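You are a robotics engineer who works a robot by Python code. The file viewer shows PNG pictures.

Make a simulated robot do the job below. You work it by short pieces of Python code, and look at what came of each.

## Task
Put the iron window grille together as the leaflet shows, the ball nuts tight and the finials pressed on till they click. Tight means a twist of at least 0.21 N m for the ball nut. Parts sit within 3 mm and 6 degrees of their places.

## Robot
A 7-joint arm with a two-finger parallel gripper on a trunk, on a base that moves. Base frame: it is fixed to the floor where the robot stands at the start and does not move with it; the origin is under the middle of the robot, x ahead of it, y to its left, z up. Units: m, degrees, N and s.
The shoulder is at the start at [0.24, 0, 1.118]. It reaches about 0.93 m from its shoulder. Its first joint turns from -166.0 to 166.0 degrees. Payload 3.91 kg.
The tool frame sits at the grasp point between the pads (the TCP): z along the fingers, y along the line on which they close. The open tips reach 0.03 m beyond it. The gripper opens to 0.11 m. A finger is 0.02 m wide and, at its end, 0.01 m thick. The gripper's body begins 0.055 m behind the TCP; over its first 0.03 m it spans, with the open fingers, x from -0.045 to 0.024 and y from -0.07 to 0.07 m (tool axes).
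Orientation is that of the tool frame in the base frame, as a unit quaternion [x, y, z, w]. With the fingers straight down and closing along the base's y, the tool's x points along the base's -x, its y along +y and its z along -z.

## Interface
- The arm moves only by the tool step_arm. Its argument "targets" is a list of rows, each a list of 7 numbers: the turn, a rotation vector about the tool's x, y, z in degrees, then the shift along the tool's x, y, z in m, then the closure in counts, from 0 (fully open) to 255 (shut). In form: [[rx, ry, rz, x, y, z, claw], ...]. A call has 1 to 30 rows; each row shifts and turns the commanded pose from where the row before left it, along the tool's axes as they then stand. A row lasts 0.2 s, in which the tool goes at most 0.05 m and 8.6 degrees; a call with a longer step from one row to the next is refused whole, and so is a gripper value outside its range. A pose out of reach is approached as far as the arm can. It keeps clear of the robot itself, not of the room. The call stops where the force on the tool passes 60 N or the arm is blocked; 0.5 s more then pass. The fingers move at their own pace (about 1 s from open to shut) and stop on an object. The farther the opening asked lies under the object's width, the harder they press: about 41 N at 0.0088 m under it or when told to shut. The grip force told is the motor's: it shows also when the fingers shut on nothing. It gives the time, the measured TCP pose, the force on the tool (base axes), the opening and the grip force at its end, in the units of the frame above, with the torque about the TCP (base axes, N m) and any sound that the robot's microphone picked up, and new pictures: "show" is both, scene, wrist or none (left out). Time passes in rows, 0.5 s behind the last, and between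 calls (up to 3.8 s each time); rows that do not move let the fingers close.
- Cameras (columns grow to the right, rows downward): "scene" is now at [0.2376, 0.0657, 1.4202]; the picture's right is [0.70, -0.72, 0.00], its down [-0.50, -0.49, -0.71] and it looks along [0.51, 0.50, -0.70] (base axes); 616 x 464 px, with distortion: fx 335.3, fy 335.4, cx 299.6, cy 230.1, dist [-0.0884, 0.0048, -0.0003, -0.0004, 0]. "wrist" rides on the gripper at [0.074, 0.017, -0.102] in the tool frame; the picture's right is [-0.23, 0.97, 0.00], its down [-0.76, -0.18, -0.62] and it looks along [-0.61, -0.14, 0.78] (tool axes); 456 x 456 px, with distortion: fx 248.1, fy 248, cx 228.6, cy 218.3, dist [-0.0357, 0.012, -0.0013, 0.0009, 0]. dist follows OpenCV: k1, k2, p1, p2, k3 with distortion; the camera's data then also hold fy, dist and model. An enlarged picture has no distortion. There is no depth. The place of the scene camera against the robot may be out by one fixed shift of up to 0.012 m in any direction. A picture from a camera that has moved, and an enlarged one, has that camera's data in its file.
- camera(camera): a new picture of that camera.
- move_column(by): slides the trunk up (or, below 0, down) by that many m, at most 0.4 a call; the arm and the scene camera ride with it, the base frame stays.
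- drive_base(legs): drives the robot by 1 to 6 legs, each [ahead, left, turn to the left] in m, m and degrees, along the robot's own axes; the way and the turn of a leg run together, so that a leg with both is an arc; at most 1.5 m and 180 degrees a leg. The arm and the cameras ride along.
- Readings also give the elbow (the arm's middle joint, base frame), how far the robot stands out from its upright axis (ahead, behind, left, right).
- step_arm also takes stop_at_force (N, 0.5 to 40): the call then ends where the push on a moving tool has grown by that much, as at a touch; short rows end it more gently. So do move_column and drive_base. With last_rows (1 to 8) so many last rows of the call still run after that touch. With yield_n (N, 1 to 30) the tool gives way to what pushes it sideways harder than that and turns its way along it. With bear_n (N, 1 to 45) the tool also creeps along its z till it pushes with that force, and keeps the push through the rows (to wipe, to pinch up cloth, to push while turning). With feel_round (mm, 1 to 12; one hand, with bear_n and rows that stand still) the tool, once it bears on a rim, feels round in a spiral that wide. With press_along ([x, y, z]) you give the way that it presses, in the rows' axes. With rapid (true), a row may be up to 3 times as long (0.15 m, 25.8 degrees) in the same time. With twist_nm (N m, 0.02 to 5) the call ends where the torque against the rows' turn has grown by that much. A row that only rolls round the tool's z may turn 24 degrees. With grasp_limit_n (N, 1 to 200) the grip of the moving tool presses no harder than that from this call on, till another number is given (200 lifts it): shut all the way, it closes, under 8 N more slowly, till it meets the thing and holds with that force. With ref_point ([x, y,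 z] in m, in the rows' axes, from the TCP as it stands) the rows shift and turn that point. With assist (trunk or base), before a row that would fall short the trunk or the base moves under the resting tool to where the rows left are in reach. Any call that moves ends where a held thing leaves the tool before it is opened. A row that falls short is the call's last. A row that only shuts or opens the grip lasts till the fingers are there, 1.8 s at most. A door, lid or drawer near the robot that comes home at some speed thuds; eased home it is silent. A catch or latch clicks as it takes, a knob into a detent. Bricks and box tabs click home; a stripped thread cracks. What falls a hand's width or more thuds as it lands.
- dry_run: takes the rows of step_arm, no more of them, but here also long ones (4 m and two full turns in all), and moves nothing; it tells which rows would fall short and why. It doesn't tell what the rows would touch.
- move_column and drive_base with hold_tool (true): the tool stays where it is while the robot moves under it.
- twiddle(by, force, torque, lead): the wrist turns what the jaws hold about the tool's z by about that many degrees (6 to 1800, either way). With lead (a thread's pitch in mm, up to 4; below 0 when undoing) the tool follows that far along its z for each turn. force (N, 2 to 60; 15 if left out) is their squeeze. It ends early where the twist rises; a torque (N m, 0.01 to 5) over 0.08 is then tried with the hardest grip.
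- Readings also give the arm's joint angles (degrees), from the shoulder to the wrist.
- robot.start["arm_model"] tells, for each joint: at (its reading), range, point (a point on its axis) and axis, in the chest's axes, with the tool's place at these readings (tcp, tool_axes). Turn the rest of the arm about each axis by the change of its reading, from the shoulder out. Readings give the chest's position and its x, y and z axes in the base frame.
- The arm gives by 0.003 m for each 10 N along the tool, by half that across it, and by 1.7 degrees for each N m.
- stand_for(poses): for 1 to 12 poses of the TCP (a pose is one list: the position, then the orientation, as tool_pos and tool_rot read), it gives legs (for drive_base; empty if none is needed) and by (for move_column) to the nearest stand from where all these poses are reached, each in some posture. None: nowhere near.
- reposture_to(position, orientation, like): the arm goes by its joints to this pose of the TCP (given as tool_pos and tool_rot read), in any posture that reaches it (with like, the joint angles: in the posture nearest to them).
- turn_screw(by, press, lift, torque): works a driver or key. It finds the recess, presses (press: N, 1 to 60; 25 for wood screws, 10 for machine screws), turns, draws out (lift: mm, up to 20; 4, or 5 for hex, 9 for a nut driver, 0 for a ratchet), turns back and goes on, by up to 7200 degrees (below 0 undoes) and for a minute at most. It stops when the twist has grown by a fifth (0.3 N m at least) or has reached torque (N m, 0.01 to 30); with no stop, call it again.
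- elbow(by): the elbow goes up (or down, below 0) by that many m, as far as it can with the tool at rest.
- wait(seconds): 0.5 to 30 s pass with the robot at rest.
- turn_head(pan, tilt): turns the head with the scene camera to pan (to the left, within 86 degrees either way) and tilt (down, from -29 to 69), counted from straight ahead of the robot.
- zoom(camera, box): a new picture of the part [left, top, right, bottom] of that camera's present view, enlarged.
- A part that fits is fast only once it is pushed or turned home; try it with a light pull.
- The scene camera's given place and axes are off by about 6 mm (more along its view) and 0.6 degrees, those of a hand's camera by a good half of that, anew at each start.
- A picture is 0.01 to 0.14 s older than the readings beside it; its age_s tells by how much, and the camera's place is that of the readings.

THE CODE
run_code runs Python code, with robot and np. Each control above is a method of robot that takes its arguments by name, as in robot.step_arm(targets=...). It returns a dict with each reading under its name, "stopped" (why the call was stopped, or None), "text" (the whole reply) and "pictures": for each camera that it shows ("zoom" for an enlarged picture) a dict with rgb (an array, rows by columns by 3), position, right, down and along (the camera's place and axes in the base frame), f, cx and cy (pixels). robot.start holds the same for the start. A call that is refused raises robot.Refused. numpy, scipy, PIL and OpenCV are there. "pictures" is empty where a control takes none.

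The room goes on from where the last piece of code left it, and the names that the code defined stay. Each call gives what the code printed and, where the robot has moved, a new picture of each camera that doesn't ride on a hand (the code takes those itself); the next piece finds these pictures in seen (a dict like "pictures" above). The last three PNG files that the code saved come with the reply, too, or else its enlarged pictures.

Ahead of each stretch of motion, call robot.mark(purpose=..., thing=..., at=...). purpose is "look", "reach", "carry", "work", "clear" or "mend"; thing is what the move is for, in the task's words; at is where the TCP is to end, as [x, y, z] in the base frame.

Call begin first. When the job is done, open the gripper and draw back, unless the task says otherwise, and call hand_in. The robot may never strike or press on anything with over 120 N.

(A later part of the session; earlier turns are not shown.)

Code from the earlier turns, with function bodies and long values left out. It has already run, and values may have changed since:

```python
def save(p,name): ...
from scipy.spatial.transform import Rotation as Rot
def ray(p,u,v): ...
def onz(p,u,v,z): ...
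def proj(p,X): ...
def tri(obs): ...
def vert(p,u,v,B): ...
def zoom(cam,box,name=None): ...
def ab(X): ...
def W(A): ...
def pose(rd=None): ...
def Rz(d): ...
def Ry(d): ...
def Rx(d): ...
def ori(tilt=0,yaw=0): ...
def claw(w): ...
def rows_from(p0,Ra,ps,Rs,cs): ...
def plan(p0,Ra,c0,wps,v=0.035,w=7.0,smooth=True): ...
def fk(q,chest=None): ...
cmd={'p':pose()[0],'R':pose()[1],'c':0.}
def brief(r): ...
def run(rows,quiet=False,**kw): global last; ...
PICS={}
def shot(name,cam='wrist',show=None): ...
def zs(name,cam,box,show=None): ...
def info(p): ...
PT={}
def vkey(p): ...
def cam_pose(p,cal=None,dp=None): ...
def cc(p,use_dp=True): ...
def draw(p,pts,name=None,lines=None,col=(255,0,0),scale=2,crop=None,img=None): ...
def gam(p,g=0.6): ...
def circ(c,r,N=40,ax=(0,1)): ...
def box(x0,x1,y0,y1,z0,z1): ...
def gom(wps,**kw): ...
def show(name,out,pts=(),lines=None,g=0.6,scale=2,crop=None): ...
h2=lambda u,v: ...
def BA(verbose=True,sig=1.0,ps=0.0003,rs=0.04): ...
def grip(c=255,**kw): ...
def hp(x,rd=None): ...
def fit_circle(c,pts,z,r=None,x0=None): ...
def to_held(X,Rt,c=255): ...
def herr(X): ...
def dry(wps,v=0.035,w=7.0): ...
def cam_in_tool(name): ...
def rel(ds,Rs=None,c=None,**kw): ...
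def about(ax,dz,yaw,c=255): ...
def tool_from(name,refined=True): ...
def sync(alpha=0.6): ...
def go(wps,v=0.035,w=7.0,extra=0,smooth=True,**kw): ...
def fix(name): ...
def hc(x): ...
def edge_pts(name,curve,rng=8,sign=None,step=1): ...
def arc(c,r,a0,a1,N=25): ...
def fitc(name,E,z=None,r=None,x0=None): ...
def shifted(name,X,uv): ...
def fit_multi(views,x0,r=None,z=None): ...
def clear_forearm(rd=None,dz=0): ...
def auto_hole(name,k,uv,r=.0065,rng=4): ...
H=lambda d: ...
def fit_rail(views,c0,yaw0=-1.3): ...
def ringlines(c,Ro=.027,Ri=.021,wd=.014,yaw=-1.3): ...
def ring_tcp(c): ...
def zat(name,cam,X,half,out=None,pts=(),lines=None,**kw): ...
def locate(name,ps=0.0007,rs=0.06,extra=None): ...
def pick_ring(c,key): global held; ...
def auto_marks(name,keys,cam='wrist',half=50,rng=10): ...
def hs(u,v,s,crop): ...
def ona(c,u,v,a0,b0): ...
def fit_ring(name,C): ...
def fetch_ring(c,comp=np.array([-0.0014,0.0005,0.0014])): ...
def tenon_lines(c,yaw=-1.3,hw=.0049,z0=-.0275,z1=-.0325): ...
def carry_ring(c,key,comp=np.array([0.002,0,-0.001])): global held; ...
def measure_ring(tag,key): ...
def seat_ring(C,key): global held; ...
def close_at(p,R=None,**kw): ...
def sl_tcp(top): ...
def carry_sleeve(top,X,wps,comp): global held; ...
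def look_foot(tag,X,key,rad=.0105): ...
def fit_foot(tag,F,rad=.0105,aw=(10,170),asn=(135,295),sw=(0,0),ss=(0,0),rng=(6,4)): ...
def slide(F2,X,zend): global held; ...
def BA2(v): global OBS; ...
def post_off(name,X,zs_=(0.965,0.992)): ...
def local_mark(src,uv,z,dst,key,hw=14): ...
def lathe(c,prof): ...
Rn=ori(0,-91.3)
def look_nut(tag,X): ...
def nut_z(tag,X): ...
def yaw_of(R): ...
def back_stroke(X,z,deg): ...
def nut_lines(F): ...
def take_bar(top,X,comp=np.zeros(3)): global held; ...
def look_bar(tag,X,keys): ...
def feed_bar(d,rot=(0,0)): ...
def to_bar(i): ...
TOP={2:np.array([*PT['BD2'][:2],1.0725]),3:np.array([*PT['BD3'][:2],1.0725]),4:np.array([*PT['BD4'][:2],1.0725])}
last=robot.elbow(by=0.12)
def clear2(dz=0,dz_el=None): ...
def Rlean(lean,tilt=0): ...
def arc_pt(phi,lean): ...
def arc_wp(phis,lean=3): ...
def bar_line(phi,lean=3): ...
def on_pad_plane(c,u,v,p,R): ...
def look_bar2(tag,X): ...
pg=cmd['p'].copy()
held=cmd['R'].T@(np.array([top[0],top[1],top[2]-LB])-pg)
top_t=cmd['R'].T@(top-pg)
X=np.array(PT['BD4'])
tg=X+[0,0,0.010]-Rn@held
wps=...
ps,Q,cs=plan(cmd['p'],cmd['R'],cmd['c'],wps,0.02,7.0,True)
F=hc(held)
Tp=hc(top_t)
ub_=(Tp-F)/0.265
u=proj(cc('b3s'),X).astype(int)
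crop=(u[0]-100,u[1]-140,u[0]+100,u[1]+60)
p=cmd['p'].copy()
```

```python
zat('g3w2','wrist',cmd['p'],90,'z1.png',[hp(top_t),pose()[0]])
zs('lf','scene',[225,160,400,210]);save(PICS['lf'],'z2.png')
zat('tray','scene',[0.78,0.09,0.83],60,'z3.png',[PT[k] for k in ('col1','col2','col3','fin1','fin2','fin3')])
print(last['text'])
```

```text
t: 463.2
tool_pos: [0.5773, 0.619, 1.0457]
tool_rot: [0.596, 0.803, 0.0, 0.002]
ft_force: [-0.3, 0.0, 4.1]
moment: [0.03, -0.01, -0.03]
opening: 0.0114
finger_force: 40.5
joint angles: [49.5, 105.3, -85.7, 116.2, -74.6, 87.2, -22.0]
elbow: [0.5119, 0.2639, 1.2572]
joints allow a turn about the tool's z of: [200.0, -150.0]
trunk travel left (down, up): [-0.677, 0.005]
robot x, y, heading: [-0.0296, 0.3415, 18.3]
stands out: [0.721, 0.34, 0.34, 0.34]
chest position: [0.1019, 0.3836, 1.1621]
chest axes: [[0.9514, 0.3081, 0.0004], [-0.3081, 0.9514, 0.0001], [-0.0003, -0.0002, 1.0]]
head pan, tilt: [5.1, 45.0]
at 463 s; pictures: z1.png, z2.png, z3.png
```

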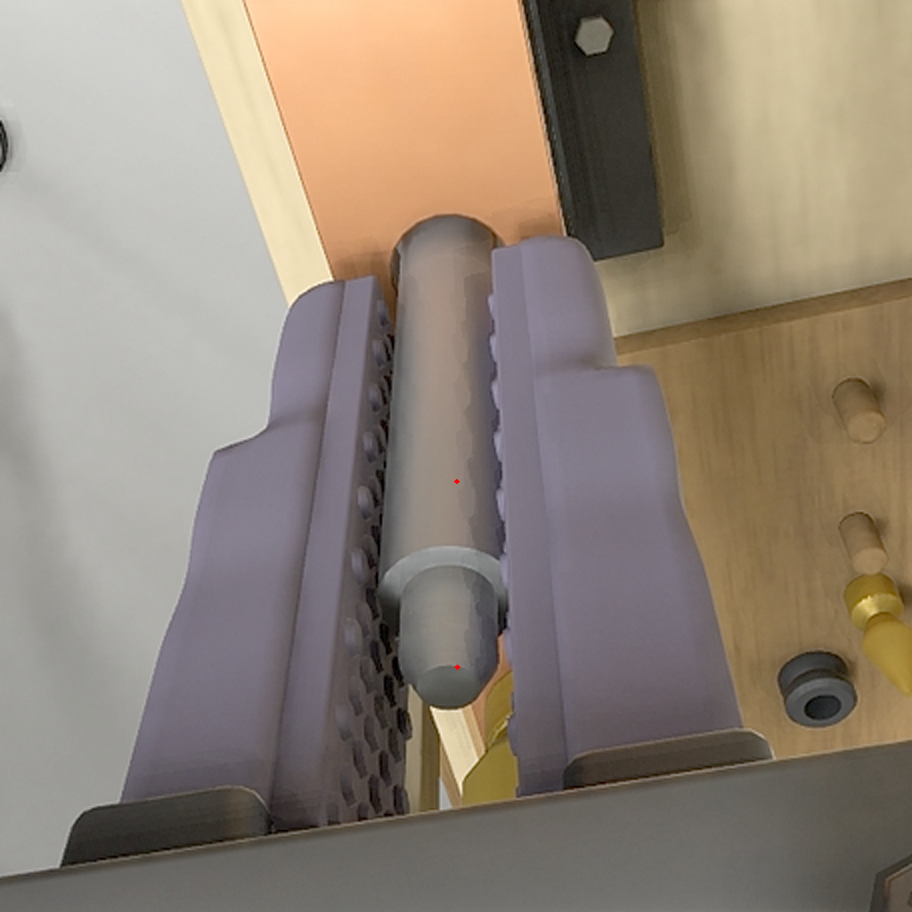

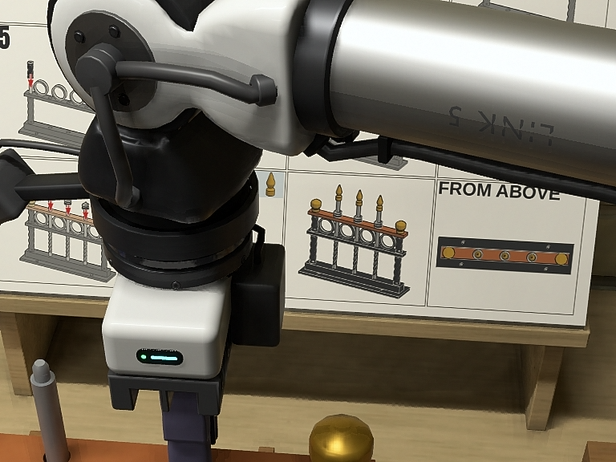

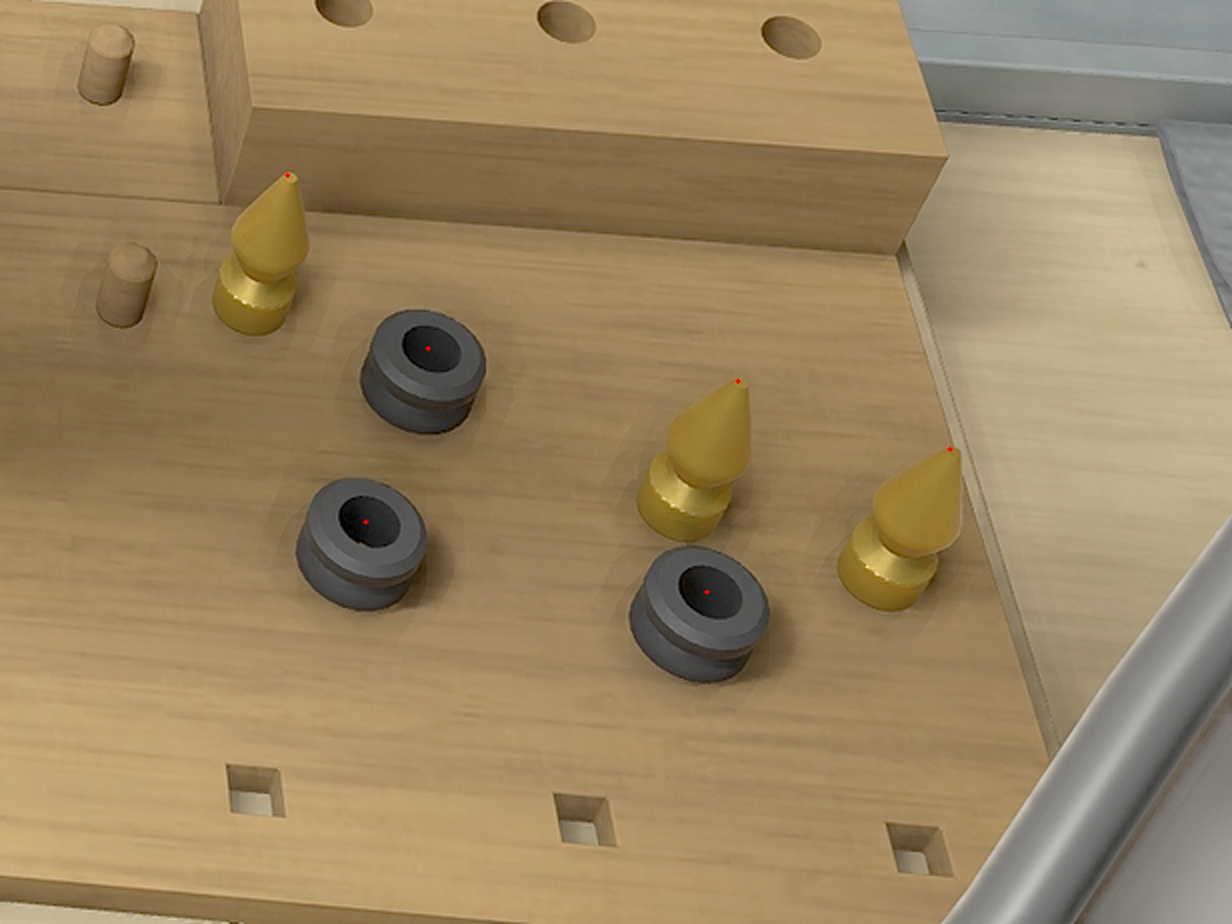

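```python
p=cmd['p'].copy();cO=claw(0.040)
robot.mark(purpose='clear',thing='bar',at=W([p[0],p[1],1.125]).tolist())
r=grip(claw(0.026))
r=go([(p+[0,0,0.035],Rn,claw(0.032)),(p+[0,0,0.072],Rn,cO)],v=0.03)
C=np.array(PT['col1'])
robot.mark(purpose='reach',thing='collar',at=W([C[0],C[1],0.8435]).tolist())
r=go([([0.744,0.34,1.125],Rn,cO),([0.752,0.215,1.06],Rn,cO),([C[0],C[1]+0.008,0.95],Rn,cO),([C[0],C[1],0.88],Rn,cO)],v=0.04,extra=1);sync(1.0)
zat('c1w','wrist',C,50,'z1.png',[C],[circ(C,.00675),circ(C-[0,0,.002],.0133)])
zat('bars','scene',[0.742,0.48,1.04],60,'z2.png',[TOP[k] for k in (2,3,4)])
```

```text
t 464.8 p [0.7402 0.4103 1.0458] cmd-p mm [ 0.6  1.6 -1.8] deg [ 0.16 -0.03 -0.13] F [0.9 0.3 0.2] M [-0.02  0.02  0.  ] open 0.0267 grip 0.2 stop None
   q [49.5, 105.4, -85.6, 116.2, -74.5, 87.2, -22.0] elbow [0.568 0.093 1.257] chest z 1.1619
    ['mean force: [0.06, -0.31, -0.81]', "joints allow a turn about the tool's z of: [200.0, -150.0]"]
t 465.9 p [0.7406 0.4106 1.1145] cmd-p mm [0.2 1.3 1.5] deg [-0.25 -0.04 -0.13] F [-0.1 -0.3 -0.5] M [0. 0. 0.] open 0.0403 grip 0.1 stop None
   q [49.7, 109.7, -78.5, 112.1, -67.5, 92.5, -23.9] elbow [0.561 0.101 1.291] chest z 1.1619
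    ["joints allow a turn about the tool's z of: [200.0, -150.0]"]
t 468.5 p [0.7599 0.1448 0.8808] cmd-p mm [-3.6  0.9 -0.8] deg [-0.25 -0.04 -0.13] F [-0.1  0.1  1. ] M [ 0.05 -0.02  0.01] open 0.0403 grip 0.0 stop None
   q [76.2, 87.9, -99.6, 106.2, -94.6, 81.2, -58.4] elbow [ 0.434 -0.005  1.142] chest z 1.1619
    ["joints allow a turn about the tool's z of: [230.0, -110.0]"]
at 469 s; pictures: scene, z1.png, z2.png
```

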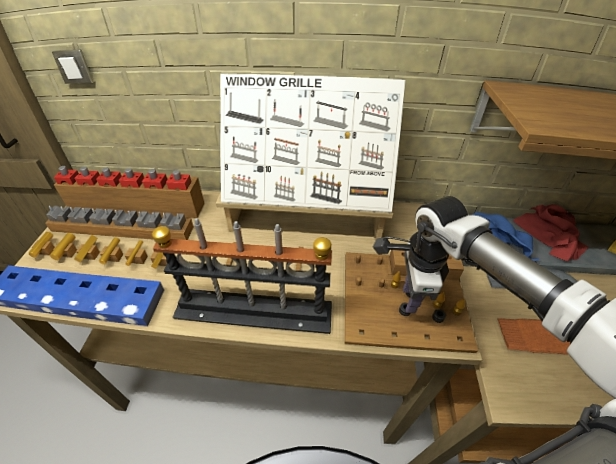

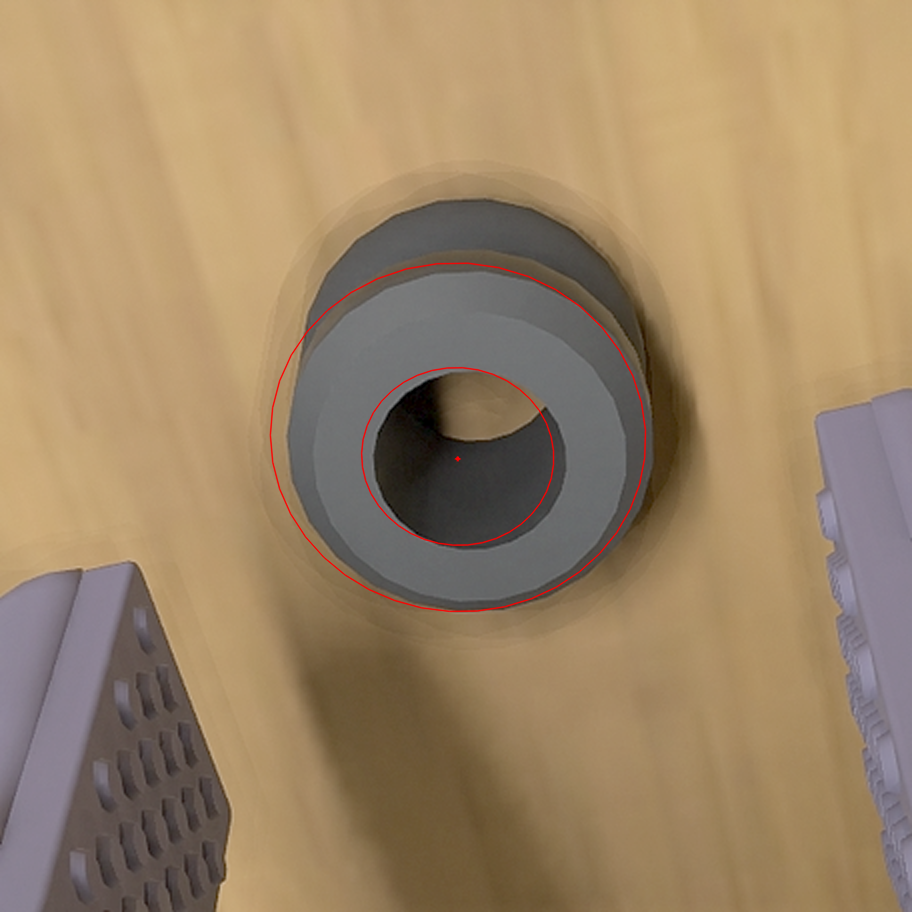

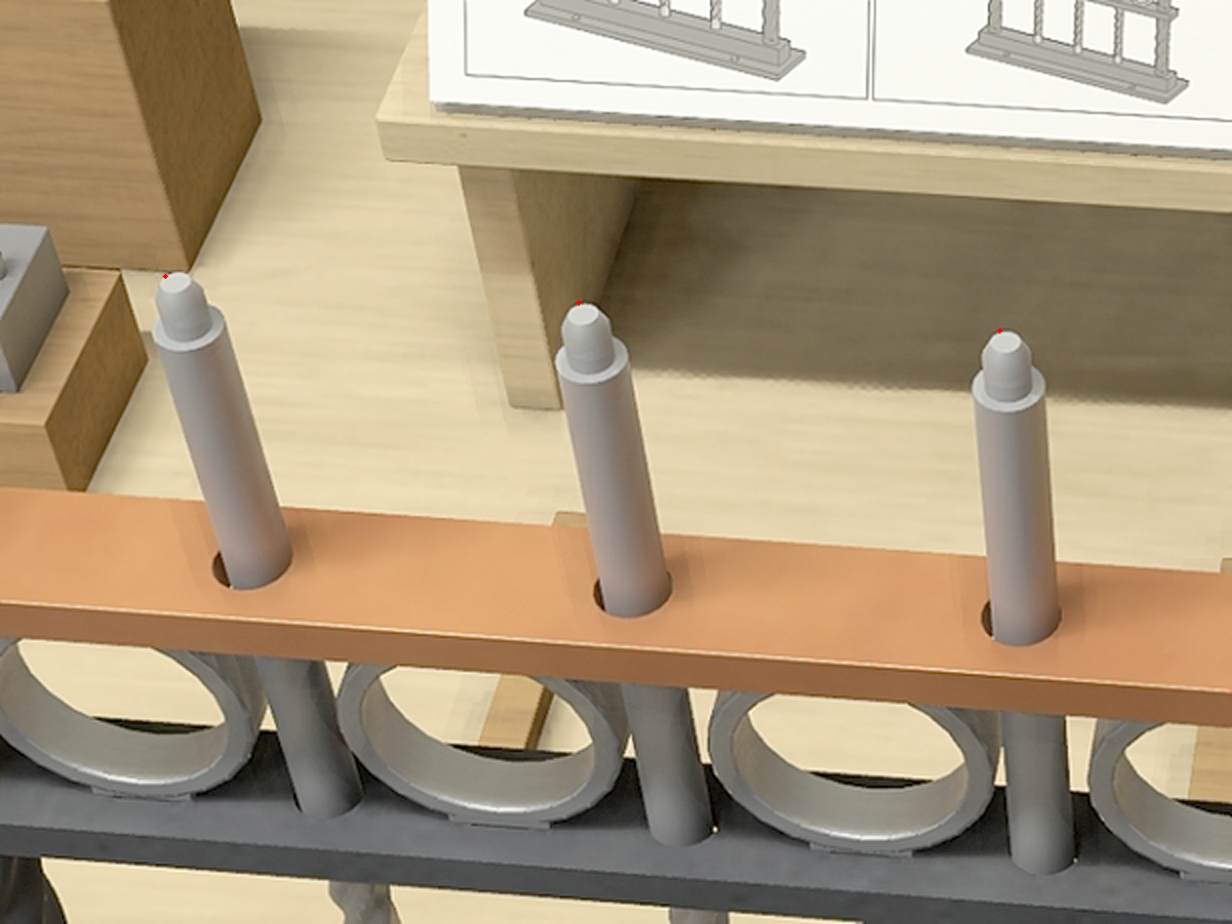

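```python
def meas_col(name,X0,z=0.8305,rng=14):
    X=np.array([X0[0],X0[1],z]);r_=.00675
    for it,g_ in enumerate((rng,5,2.5)):
        E=edge_pts(name,arc(X,r_,0,350,36),rng=g_);x,e=fitc(name,E,z=z,r=.00675 if it<2 else None,x0=X);X=np.array([x[0],x[1],z])
    print('bore',x,e);return X
C=meas_col('c1w',onz(cc('c1w'),*h2(470,460),0.8305),rng=4)
print(tool_from('c1w')[0],pose()[0],cmd['p'])
ZC=0.8438
g=np.array([C[0],C[1],ZC])+np.r_[(cmd['p']-tool_from('c1w')[0])[:2],0]
r=go([(g+[0,0,0.016],Rn,claw(0.038)),(g,Rn,claw(0.036))],v=0.016);r=grip(255);sync(0.4)
zat('c1g','wrist',C,50,'z1.png',[C],[circ(C,.00675),circ(C-[0,0,.002],.013)])
zat('c1s','scene',C,40,'z2.png',[C],[circ(C,.00675),circ(C-[0,0,.018],.011)])
```

```text
bore [0.75704 0.14493 0.00679] 0.011
[0.75991313 0.14426739 0.88165402] [0.75992515 0.14475503 0.8808    ] [0.75991914 0.14451121 0.88122701]
t 469.5 p [0.7549 0.1426 0.843 ] cmd-p mm [2.1 2.6 0.8] deg [ 0.35  0.11 -0.13] F [0.1 0.7 0. ] M [0.01 0.01 0.02] open 0.0365 grip 0.2 stop None
   q [75.9, 85.5, -103.5, 105.7, -98.4, 78.4, -57.8] elbow [ 0.434 -0.006  1.124] chest z 1.1619
    ["joints allow a turn about the tool's z of: [240.0, -110.0]"]
t 470.2 p [0.7548 0.1422 0.843 ] cmd-p mm [2.3 3.  0.8] deg [ 0.35  0.11 -0.13] F [0.3 0.9 0.5] M [-0.01  0.01 -0.02] open 0.0234 grip 41.0 stop None
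   q [76.0, 85.5, -103.5, 105.6, -98.4, 78.4, -57.9] elbow [ 0.434 -0.006  1.124] chest z 1.1619
    ['mean force: [0.34, -0.05, -0.07]', "joints allow a turn about the tool's z of: [240.0, -110.0]"]
at 470 s; pictures: scene, z1.png, z2.png
```

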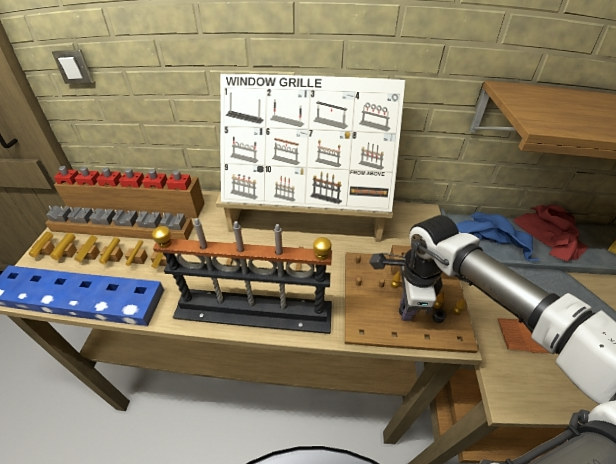

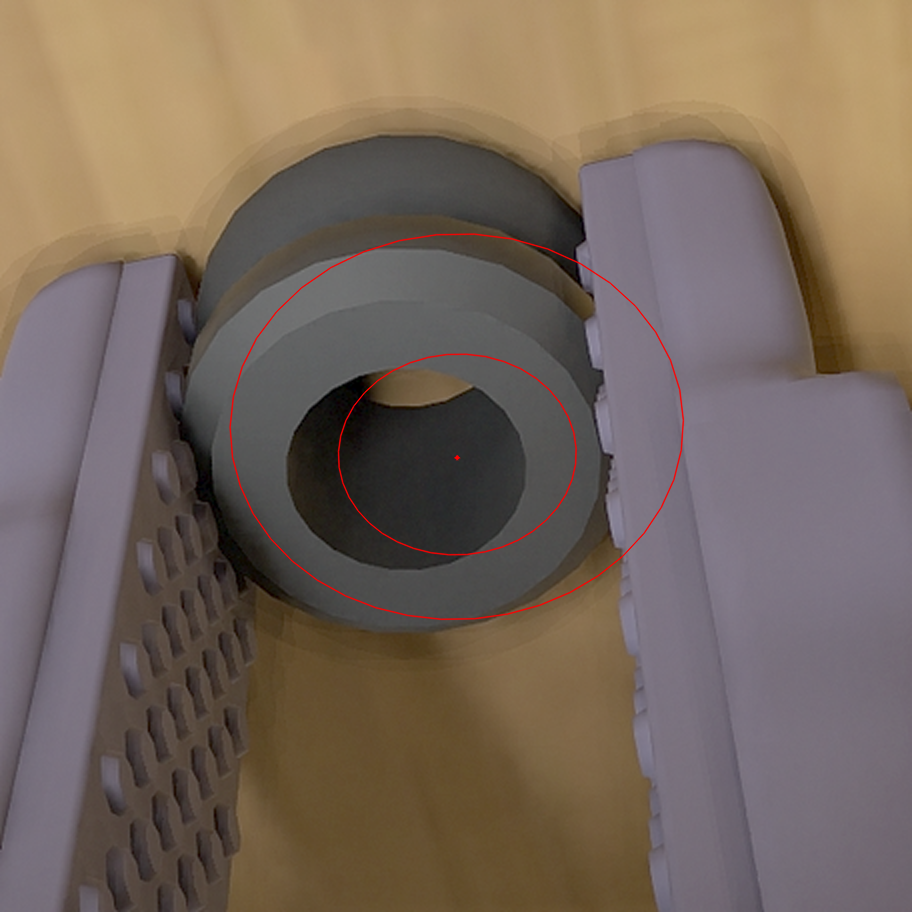

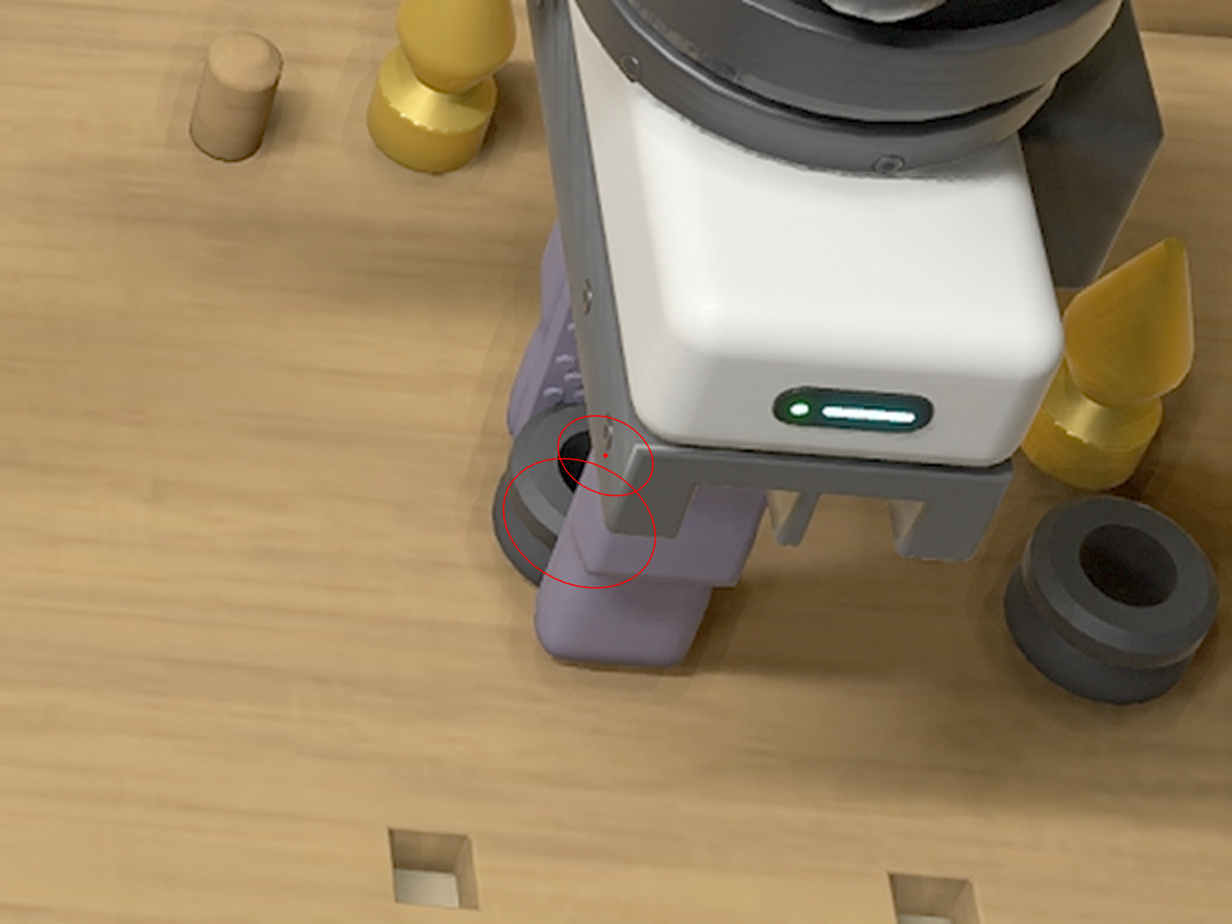

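```python
Ct=meas_col('c1g',onz(cc('c1g'),*h2(406,468),0.8305),rng=4)
pt,Rt=tool_from('c1g');ct=Rt.T@(Ct-pt);print('bore top in tool',ct,pt)
E=edge_pts('c1g',arc(Ct,.0068,0,350,36),rng=3);print('free z',fitc('c1g',E,r=.00679,x0=Ct))
prof=[(0.8305,.0068),(0.8305,.0108),(0.8275,.0128),(0.8245,.0128),(0.8185,.0128),(0.8125,.0115)]
show('c1g','z1.png',[Ct],lathe(Ct,prof))
show('c1w','z2.png',[C],lathe(C,prof))
# bar tips from the scene zoom
cs=cc('bars');TIP={}
for k,u in ((2,(177,283)),(3,(584,314)),(4,(1007,342))):
    o,d=ray(cs,*h2(*u));X=o+d*(TOP[k][0]-o[0])/d[0];TIP[k]=X;print(k,X.round(4),TOP[k],o.round(3))
for k,u in ((2,(253,562)),(3,(633,590)),(4,(1021,617))):
    print(k,onz(cs,*h2(*u),1.0068).round(4))
show('bars','z3.png',[],[circ(PT[k],.007) for k in ('BD2','BD3','BD4')])
```

```text
bore [0.75399 0.14469 0.00683] 0.022
bore top in tool [ 0.00050514 -0.00069218  0.01324856] [0.75465874 0.14422541 0.84375149]
free z (array([0.75408, 0.14501, 0.83101]), np.float64(0.02))
2 [0.7442 0.5511 1.075 ] [0.74425 0.55277 1.0765 ] [0.342 0.34  1.456]
3 [0.7426 0.4821 1.0739] [0.74257 0.48264 1.0765 ] [0.342 0.34  1.456]
4 [0.7408 0.4115 1.0739] [0.74075 0.41262 1.0765 ] [0.342 0.34  1.456]
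2 [0.7441 0.5528 1.0068]
3 [0.7422 0.4828 1.0068]
4 [0.7407 0.4127 1.0068]
at 470 s; pictures: z1.png, z2.png, z3.png
```

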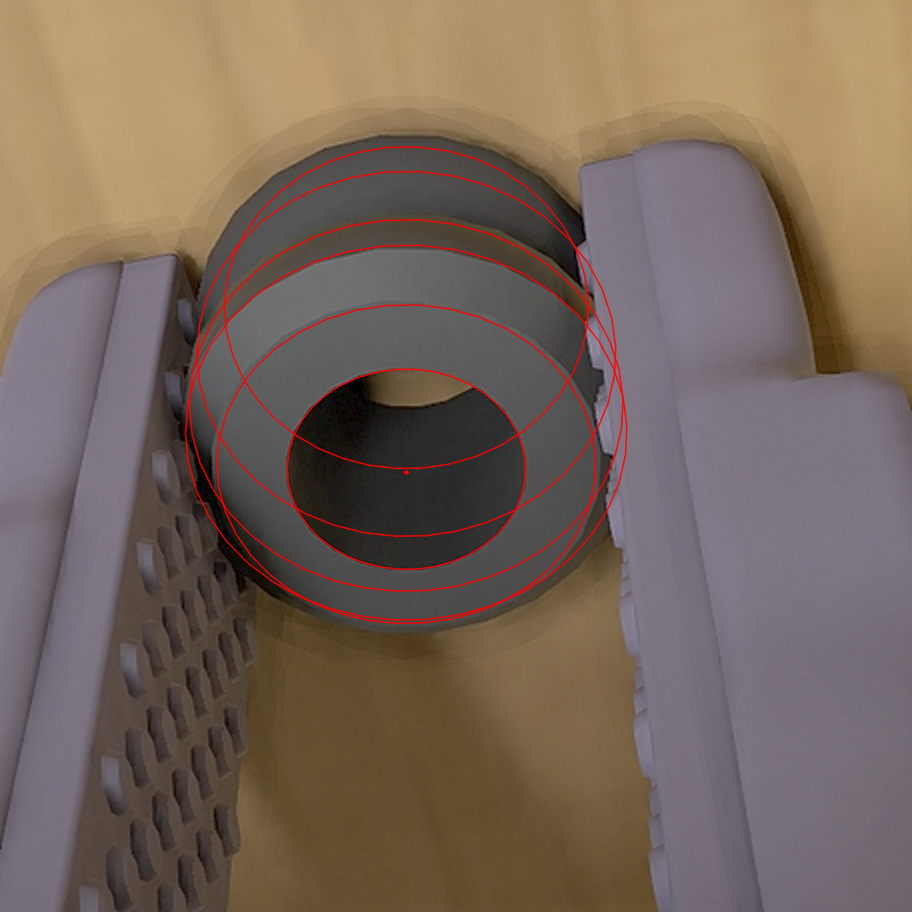

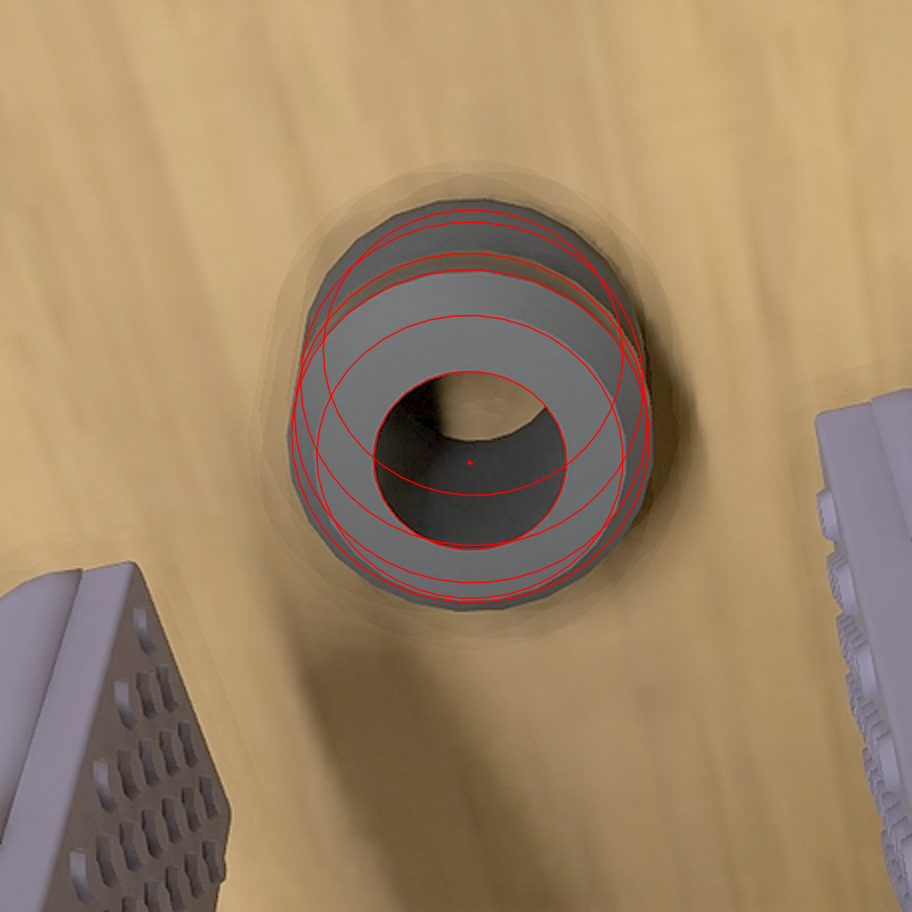

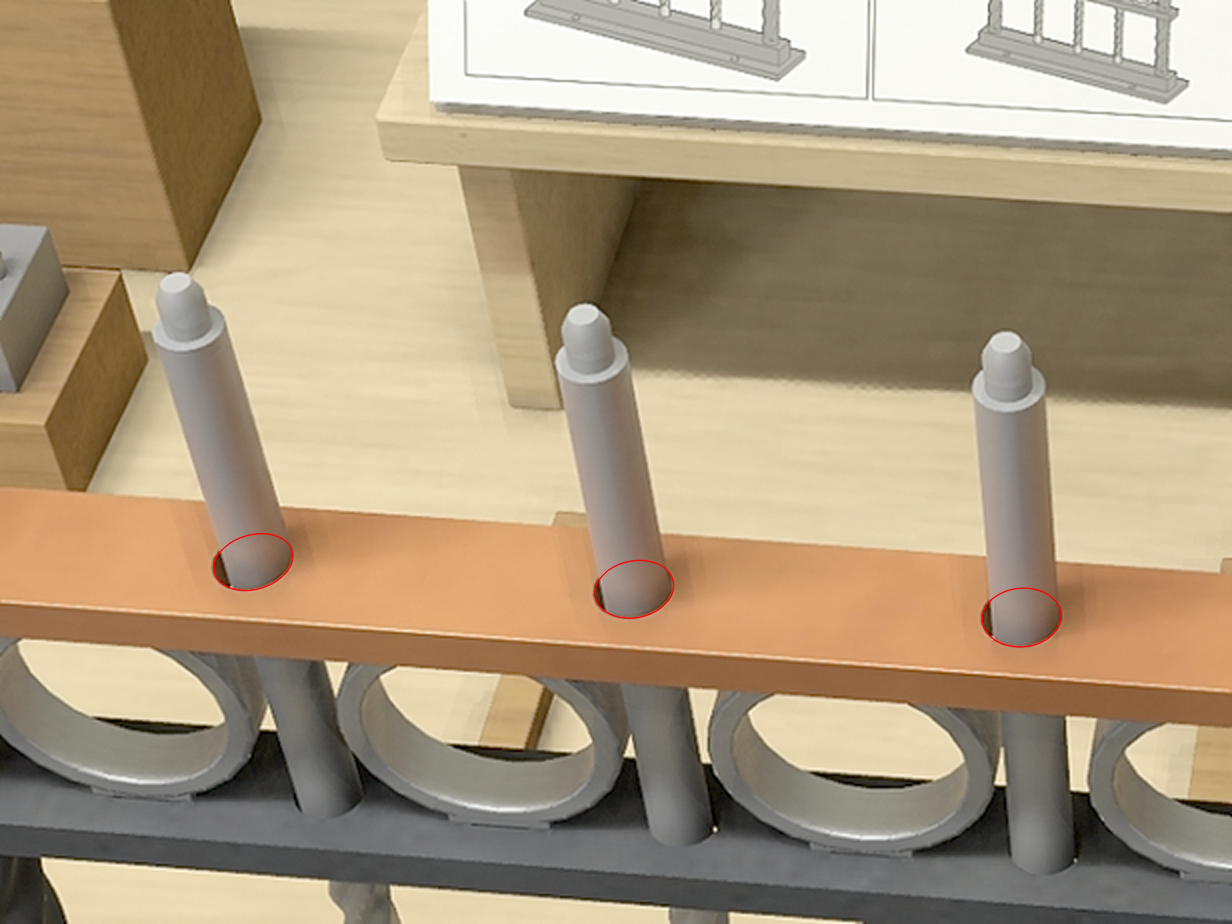

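```python
TIP={2:np.array([0.7442,0.5511,1.075]),3:np.array([0.7415,0.4817,1.075]),4:np.array([0.7397,0.4113,1.075])}
held=ct+[0,0,0.018]
def carry_to(T,thing,zend,gap=0.004,R0=None,zc=1.135):
    p=cmd['p'].copy();R0=cmd['R'] if R0 is None else R0
    tg=T+[0,0,gap]-Rn@held
    robot.mark(purpose='carry',thing=thing,at=W([tg[0],tg[1],zend]).tolist())
    Rm=Rot.from_matrix([R0,Rn]).mean().as_matrix()
    wps=[(p+[0,0,0.025],R0,255),(p+[0,0,0.065],R0,255),([0.5*(p[0]+tg[0]),0.5*(p[1]+0.27),1.04],Rm,255),([tg[0]+0.002,0.33,zc-0.005],Rn,255)]
    if tg[1]>0.45: wps.append(([tg[0],tg[1]-0.06,zc+0.005],Rn,255))
    wps+=[(np.r_[tg[:2],tg[2]+0.020],Rn,255),(np.r_[tg[:2],tg[2]+0.008],Rn,255)]
    ps,Q,cs=plan(cmd['p'],cmd['R'],255,wps,0.03,7.0,True)
    rows=rows_from(cmd['p'],cmd['R'],list(ps)+[tg+[0,0,0.004],tg],list(Q)+[Rn,Rn],list(cs)+[255,255])+[[0,0,0,0,0,0,255.]]
    r=run(rows);cmd.update(p=tg,R=Rn,c=255.);brief(r);return r
def look_col(tag,k):
    T=TIP[k];zat(tag+'w','wrist',hp(held),45);pt,Rt=tool_from(tag+'w');F=pt+Rt@held
    Bd=np.array(PT['BD%d'%k]);u_=(T-Bd)/(T[2]-Bd[2])
    show(tag+'w','z1.png',[T,F],[circ(F+[0,0,.018],.0068),circ(F,.0122),circ(T-u_*.0105,.006),circ(T-u_*.04,.006),circ(Bd,.007)])
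    zat(tag+'s','scene',T,52);u=proj(cc(tag+'s'),T).astype(int);crop=(u[0]-100,u[1]-100,u[0]+100,u[1]+100)
    show(tag+'s','z2.png',[T,F],[circ(F,.0122),circ(F+[0,0,.004],.013),circ(T-u_*.0105,.006),circ(T-u_*.04,.006)],scale=4,crop=crop)
    print('F',F.round(4),'T',T,'pic-read',((pt-pose()[0])*1000).round(1),crop);return F
r=carry_to(TIP[2],'collar',1.038)
F=look_col('k1',2)
```

```text
t 475.1 p [0.7439 0.5512 1.1098] cmd-p mm [ 0.9 -0.6  0.4] deg [ 0.    0.   -0.13] F [-0.5 -0.3 -0.4] M [-0.   -0.01  0.02] open 0.0234 grip 41.4 stop None
   q [27.5, 109.1, -82.2, 102.8, -69.6, 93.0, -11.6] elbow [0.632 0.208 1.286] chest z 1.1619
    ["joints allow a turn about the tool's z of: [190.0, -160.0]"]
F [0.7448 0.5525 1.0794] T [0.7442 0.5511 1.075 ] pic-read [1.5 0.8 0.9] (np.int64(212), np.int64(131), np.int64(412), np.int64(331))
at 475 s; pictures: scene, z1.png, z2.png
```

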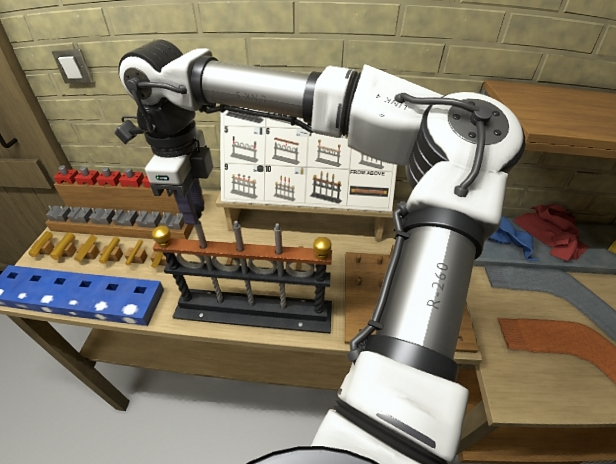

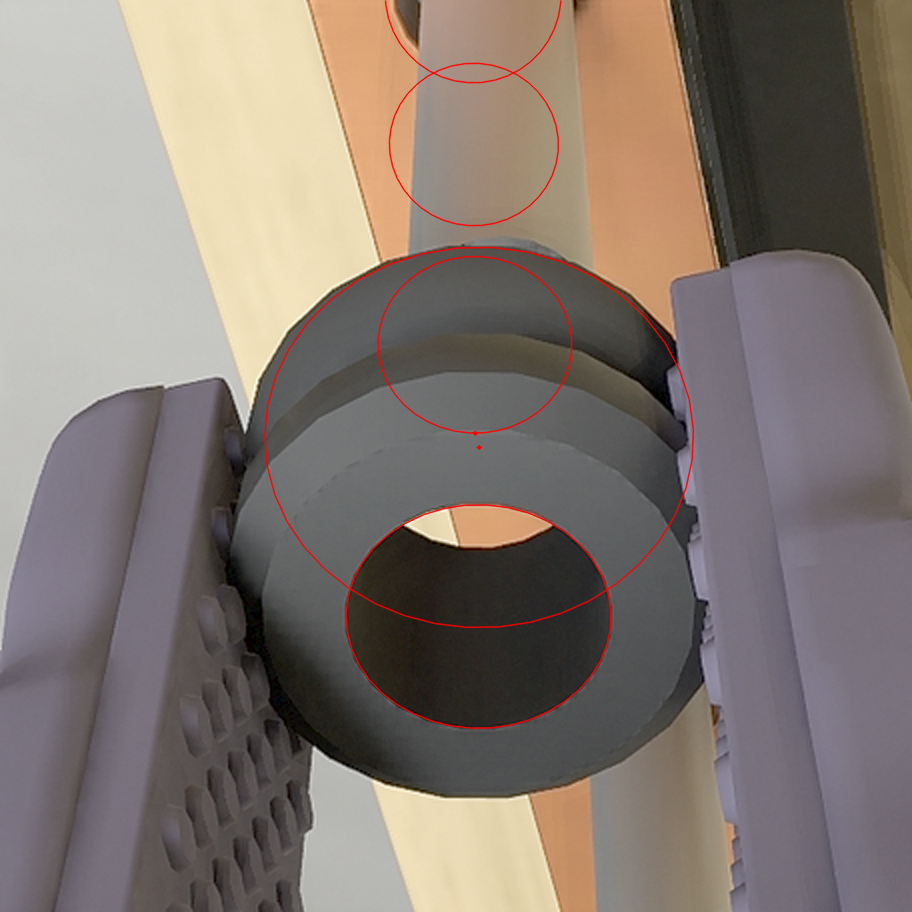

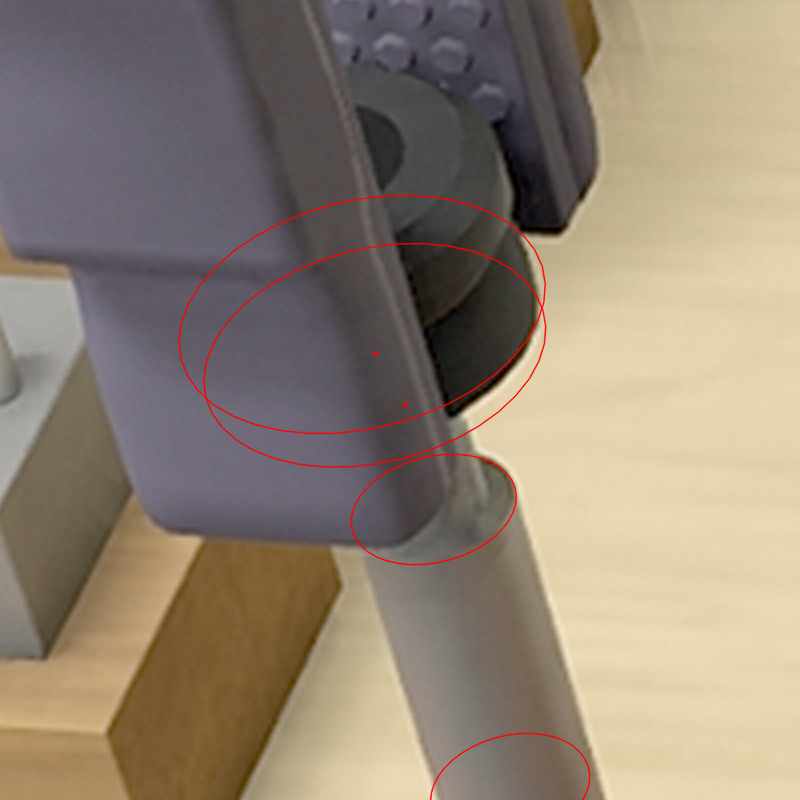

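```python
def drop_col(d,k,F):
    d=np.array([d[0],d[1],0.]);z0=F[2]
    lean=np.r_[(np.array(PT['BD%d'%k])-TIP[k])[:2]*0.4,0]
    r=rel([d+[0,0,-0.004],d+[0,0,1.058-z0],d+lean+[0,0,1.0068-0.003-z0]],v=0.0042,stop_at_force=5)
    print('collar bottom',hp(held).round(4));return r
r=drop_col((0.00115,-0.0004),2,F)
zat('k1e','scene',[0.744,0.55,1.03],52,'z2.png')
```

```text
t 479.6 p [0.746  0.5515 1.0384] cmd-p mm [ 0.  -0.7 -0. ] deg [ 0.    0.   -0.13] F [ 0.2 -0.9  0.3] M [-0.01 -0.02  0.  ] open 0.0234 grip 41.2 stop stopped in row 19: the force on the tool changed by as much as was asked; the commanded pose now lies on the row's line, as far along as the tool got
   q [27.4, 104.3, -88.7, 106.5, -75.9, 87.2, -10.0] elbow [0.641 0.204 1.25 ] chest z 1.1618
    ["joints allow a turn about the tool's z of: [190.0, -160.0]", "stopped in row 19: the force on the tool changed by as much as was asked; the commanded pose now lies on the row's line, as far along as the tool got"]
collar bottom [0.7453 0.552  1.0072]
at 480 s; pictures: scene, z2.png
```

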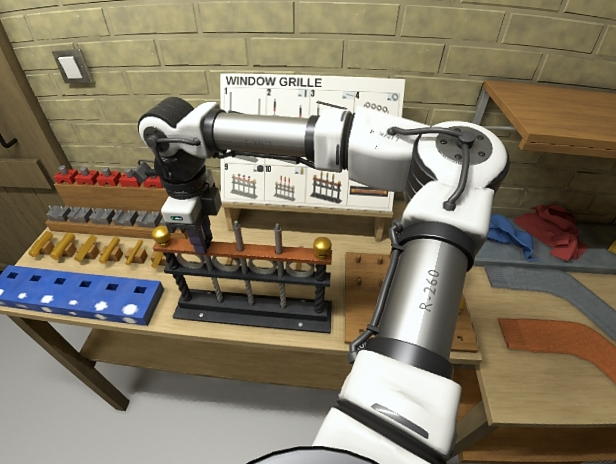

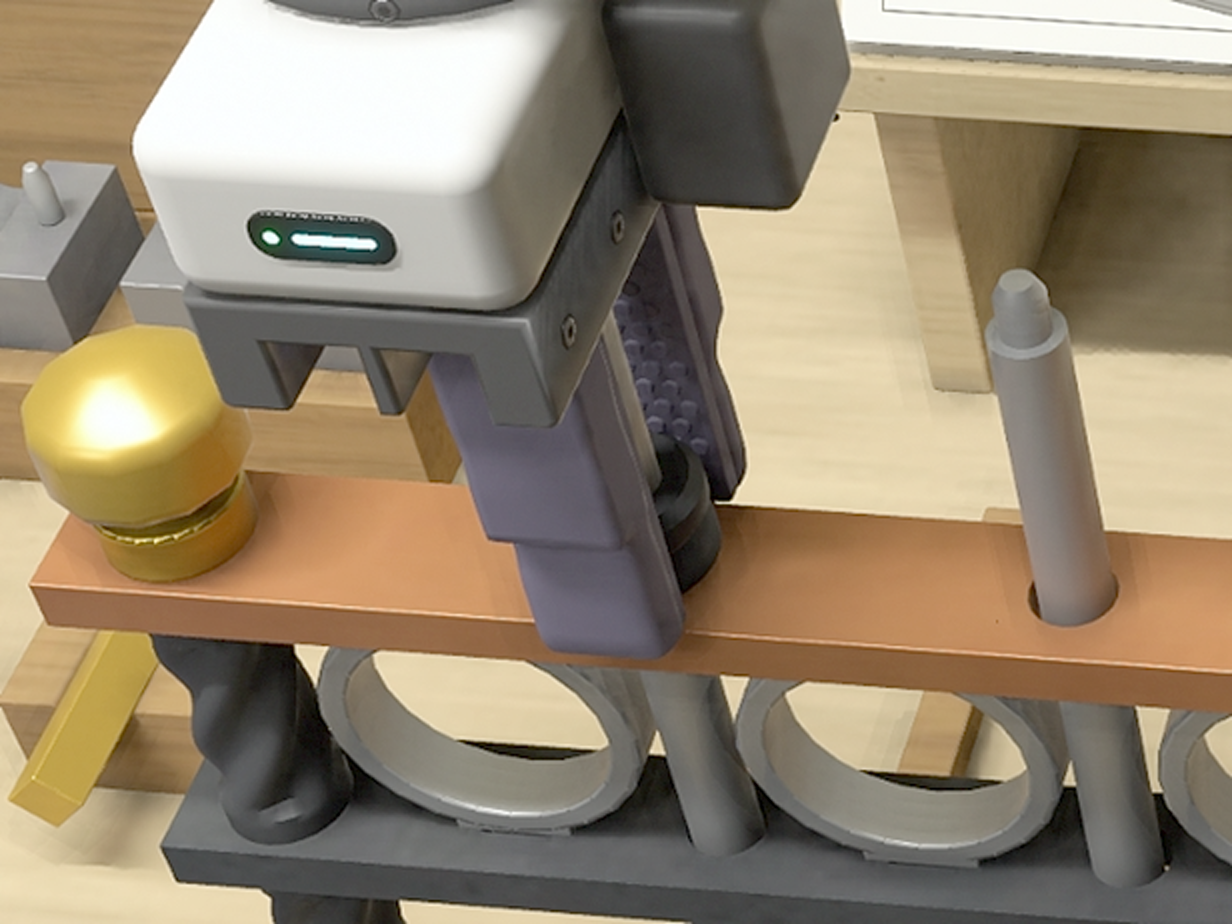

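```python
def next_to(C,thing_old,thing,Rg,wop,zh=0.876,zend=0.8438,zup=1.122,wrel=0.034):
    p=cmd['p'].copy();cO=claw(wop)
    robot.mark(purpose='clear',thing=thing_old,at=W([p[0],p[1],zup]).tolist())
    r=grip(claw(wrel))
    r=go([(np.r_[p[:2],0.5*(p[2]+zup)],Rn,claw(wrel)),(np.r_[p[:2],zup],Rn,cO)],v=0.03)
    robot.mark(purpose='reach',thing=thing,at=W([C[0],C[1],zend]).tolist())
    Rm=Rot.from_matrix([Rn,Rg]).mean().as_matrix();tg=np.array([C[0],C[1],zh])
    wps=[([0.746,0.335,zup+0.004],Rn,cO),([0.5*(0.746+C[0]),0.5*(C[1]+0.27),1.05],Rm,cO),(tg+[0,0,0.05],Rg,cO),(tg+[0,0,0.016],Rg,cO)]
    ps,Q,cs=plan(cmd['p'],cmd['R'],cmd['c'],wps,0.04,7.0,True)
    rows=rows_from(cmd['p'],cmd['R'],list(ps)+[tg+[0,0,0.007],tg],list(Q)+[Rg,Rg],list(cs)+[cO,cO])+[[0,0,0,0,0,0,cO]]
    r=run(rows);cmd.update(p=tg,R=Rg,c=cO);brief(r);return r
C=np.array(PT['col2'])
r=next_to(C,'collar','collar',Rn,0.040)
zat('c2w','wrist',C,50,'z1.png',[C],[circ(C,.00675),circ(C-[0,0,.003],.0129)])
print(tool_from('c2w')[0],pose()[0],cmd['p'])
zat('bars2','scene',[0.742,0.48,1.04],60,'z2.png',[TIP[k] for k in (2,3,4)])
```

```text
t 480.4 p [0.746  0.5515 1.0384] cmd-p mm [ 0.  -0.7 -0. ] deg [ 0.    0.   -0.13] F [-0.4 -0.2  0.1] M [-0.01  0.   -0.03] open 0.0341 grip 0.0 stop None
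   q [27.4, 104.3, -88.7, 106.5, -75.9, 87.2, -10.0] elbow [0.641 0.204 1.25 ] chest z 1.1619
    ['mean force: [-0.01, -0.32, 0.17]', "joints allow a turn about the tool's z of: [190.0, -160.0]"]
t 481.5 p [0.7463 0.5513 1.1218] cmd-p mm [-0.2 -0.5  0.2] deg [-0.07  0.09 -0.13] F [0.6 0.  0.2] M [-0.01  0.   -0.01] open 0.0402 grip 0.0 stop None
   q [27.4, 110.0, -81.4, 101.7, -68.7, 93.8, -12.4] elbow [0.631 0.209 1.287] chest z 1.1619
    ["joints allow a turn about the tool's z of: [190.0, -160.0]"]
t 485.3 p [0.8046 0.1227 0.8746] cmd-p mm [0.6 1.3 1.4] deg [ 0.    0.   -0.13] F [0.7 0.2 0.5] M [-0.    0.02 -0.01] open 0.0402 grip 0.0 stop None
   q [71.1, 83.9, -96.4, 95.2, -96.6, 84.2, -64.1] elbow [0.463 0.006 1.118] chest z 1.1632
    ["joints allow a turn about the tool's z of: [250.0, -100.0]"]
[0.80450213 0.12577203 0.87518486] [0.80458731 0.12267289 0.8746    ] [0.8052026  0.12396743 0.876     ]
at 485 s; pictures: scene, z1.png, z2.png
```

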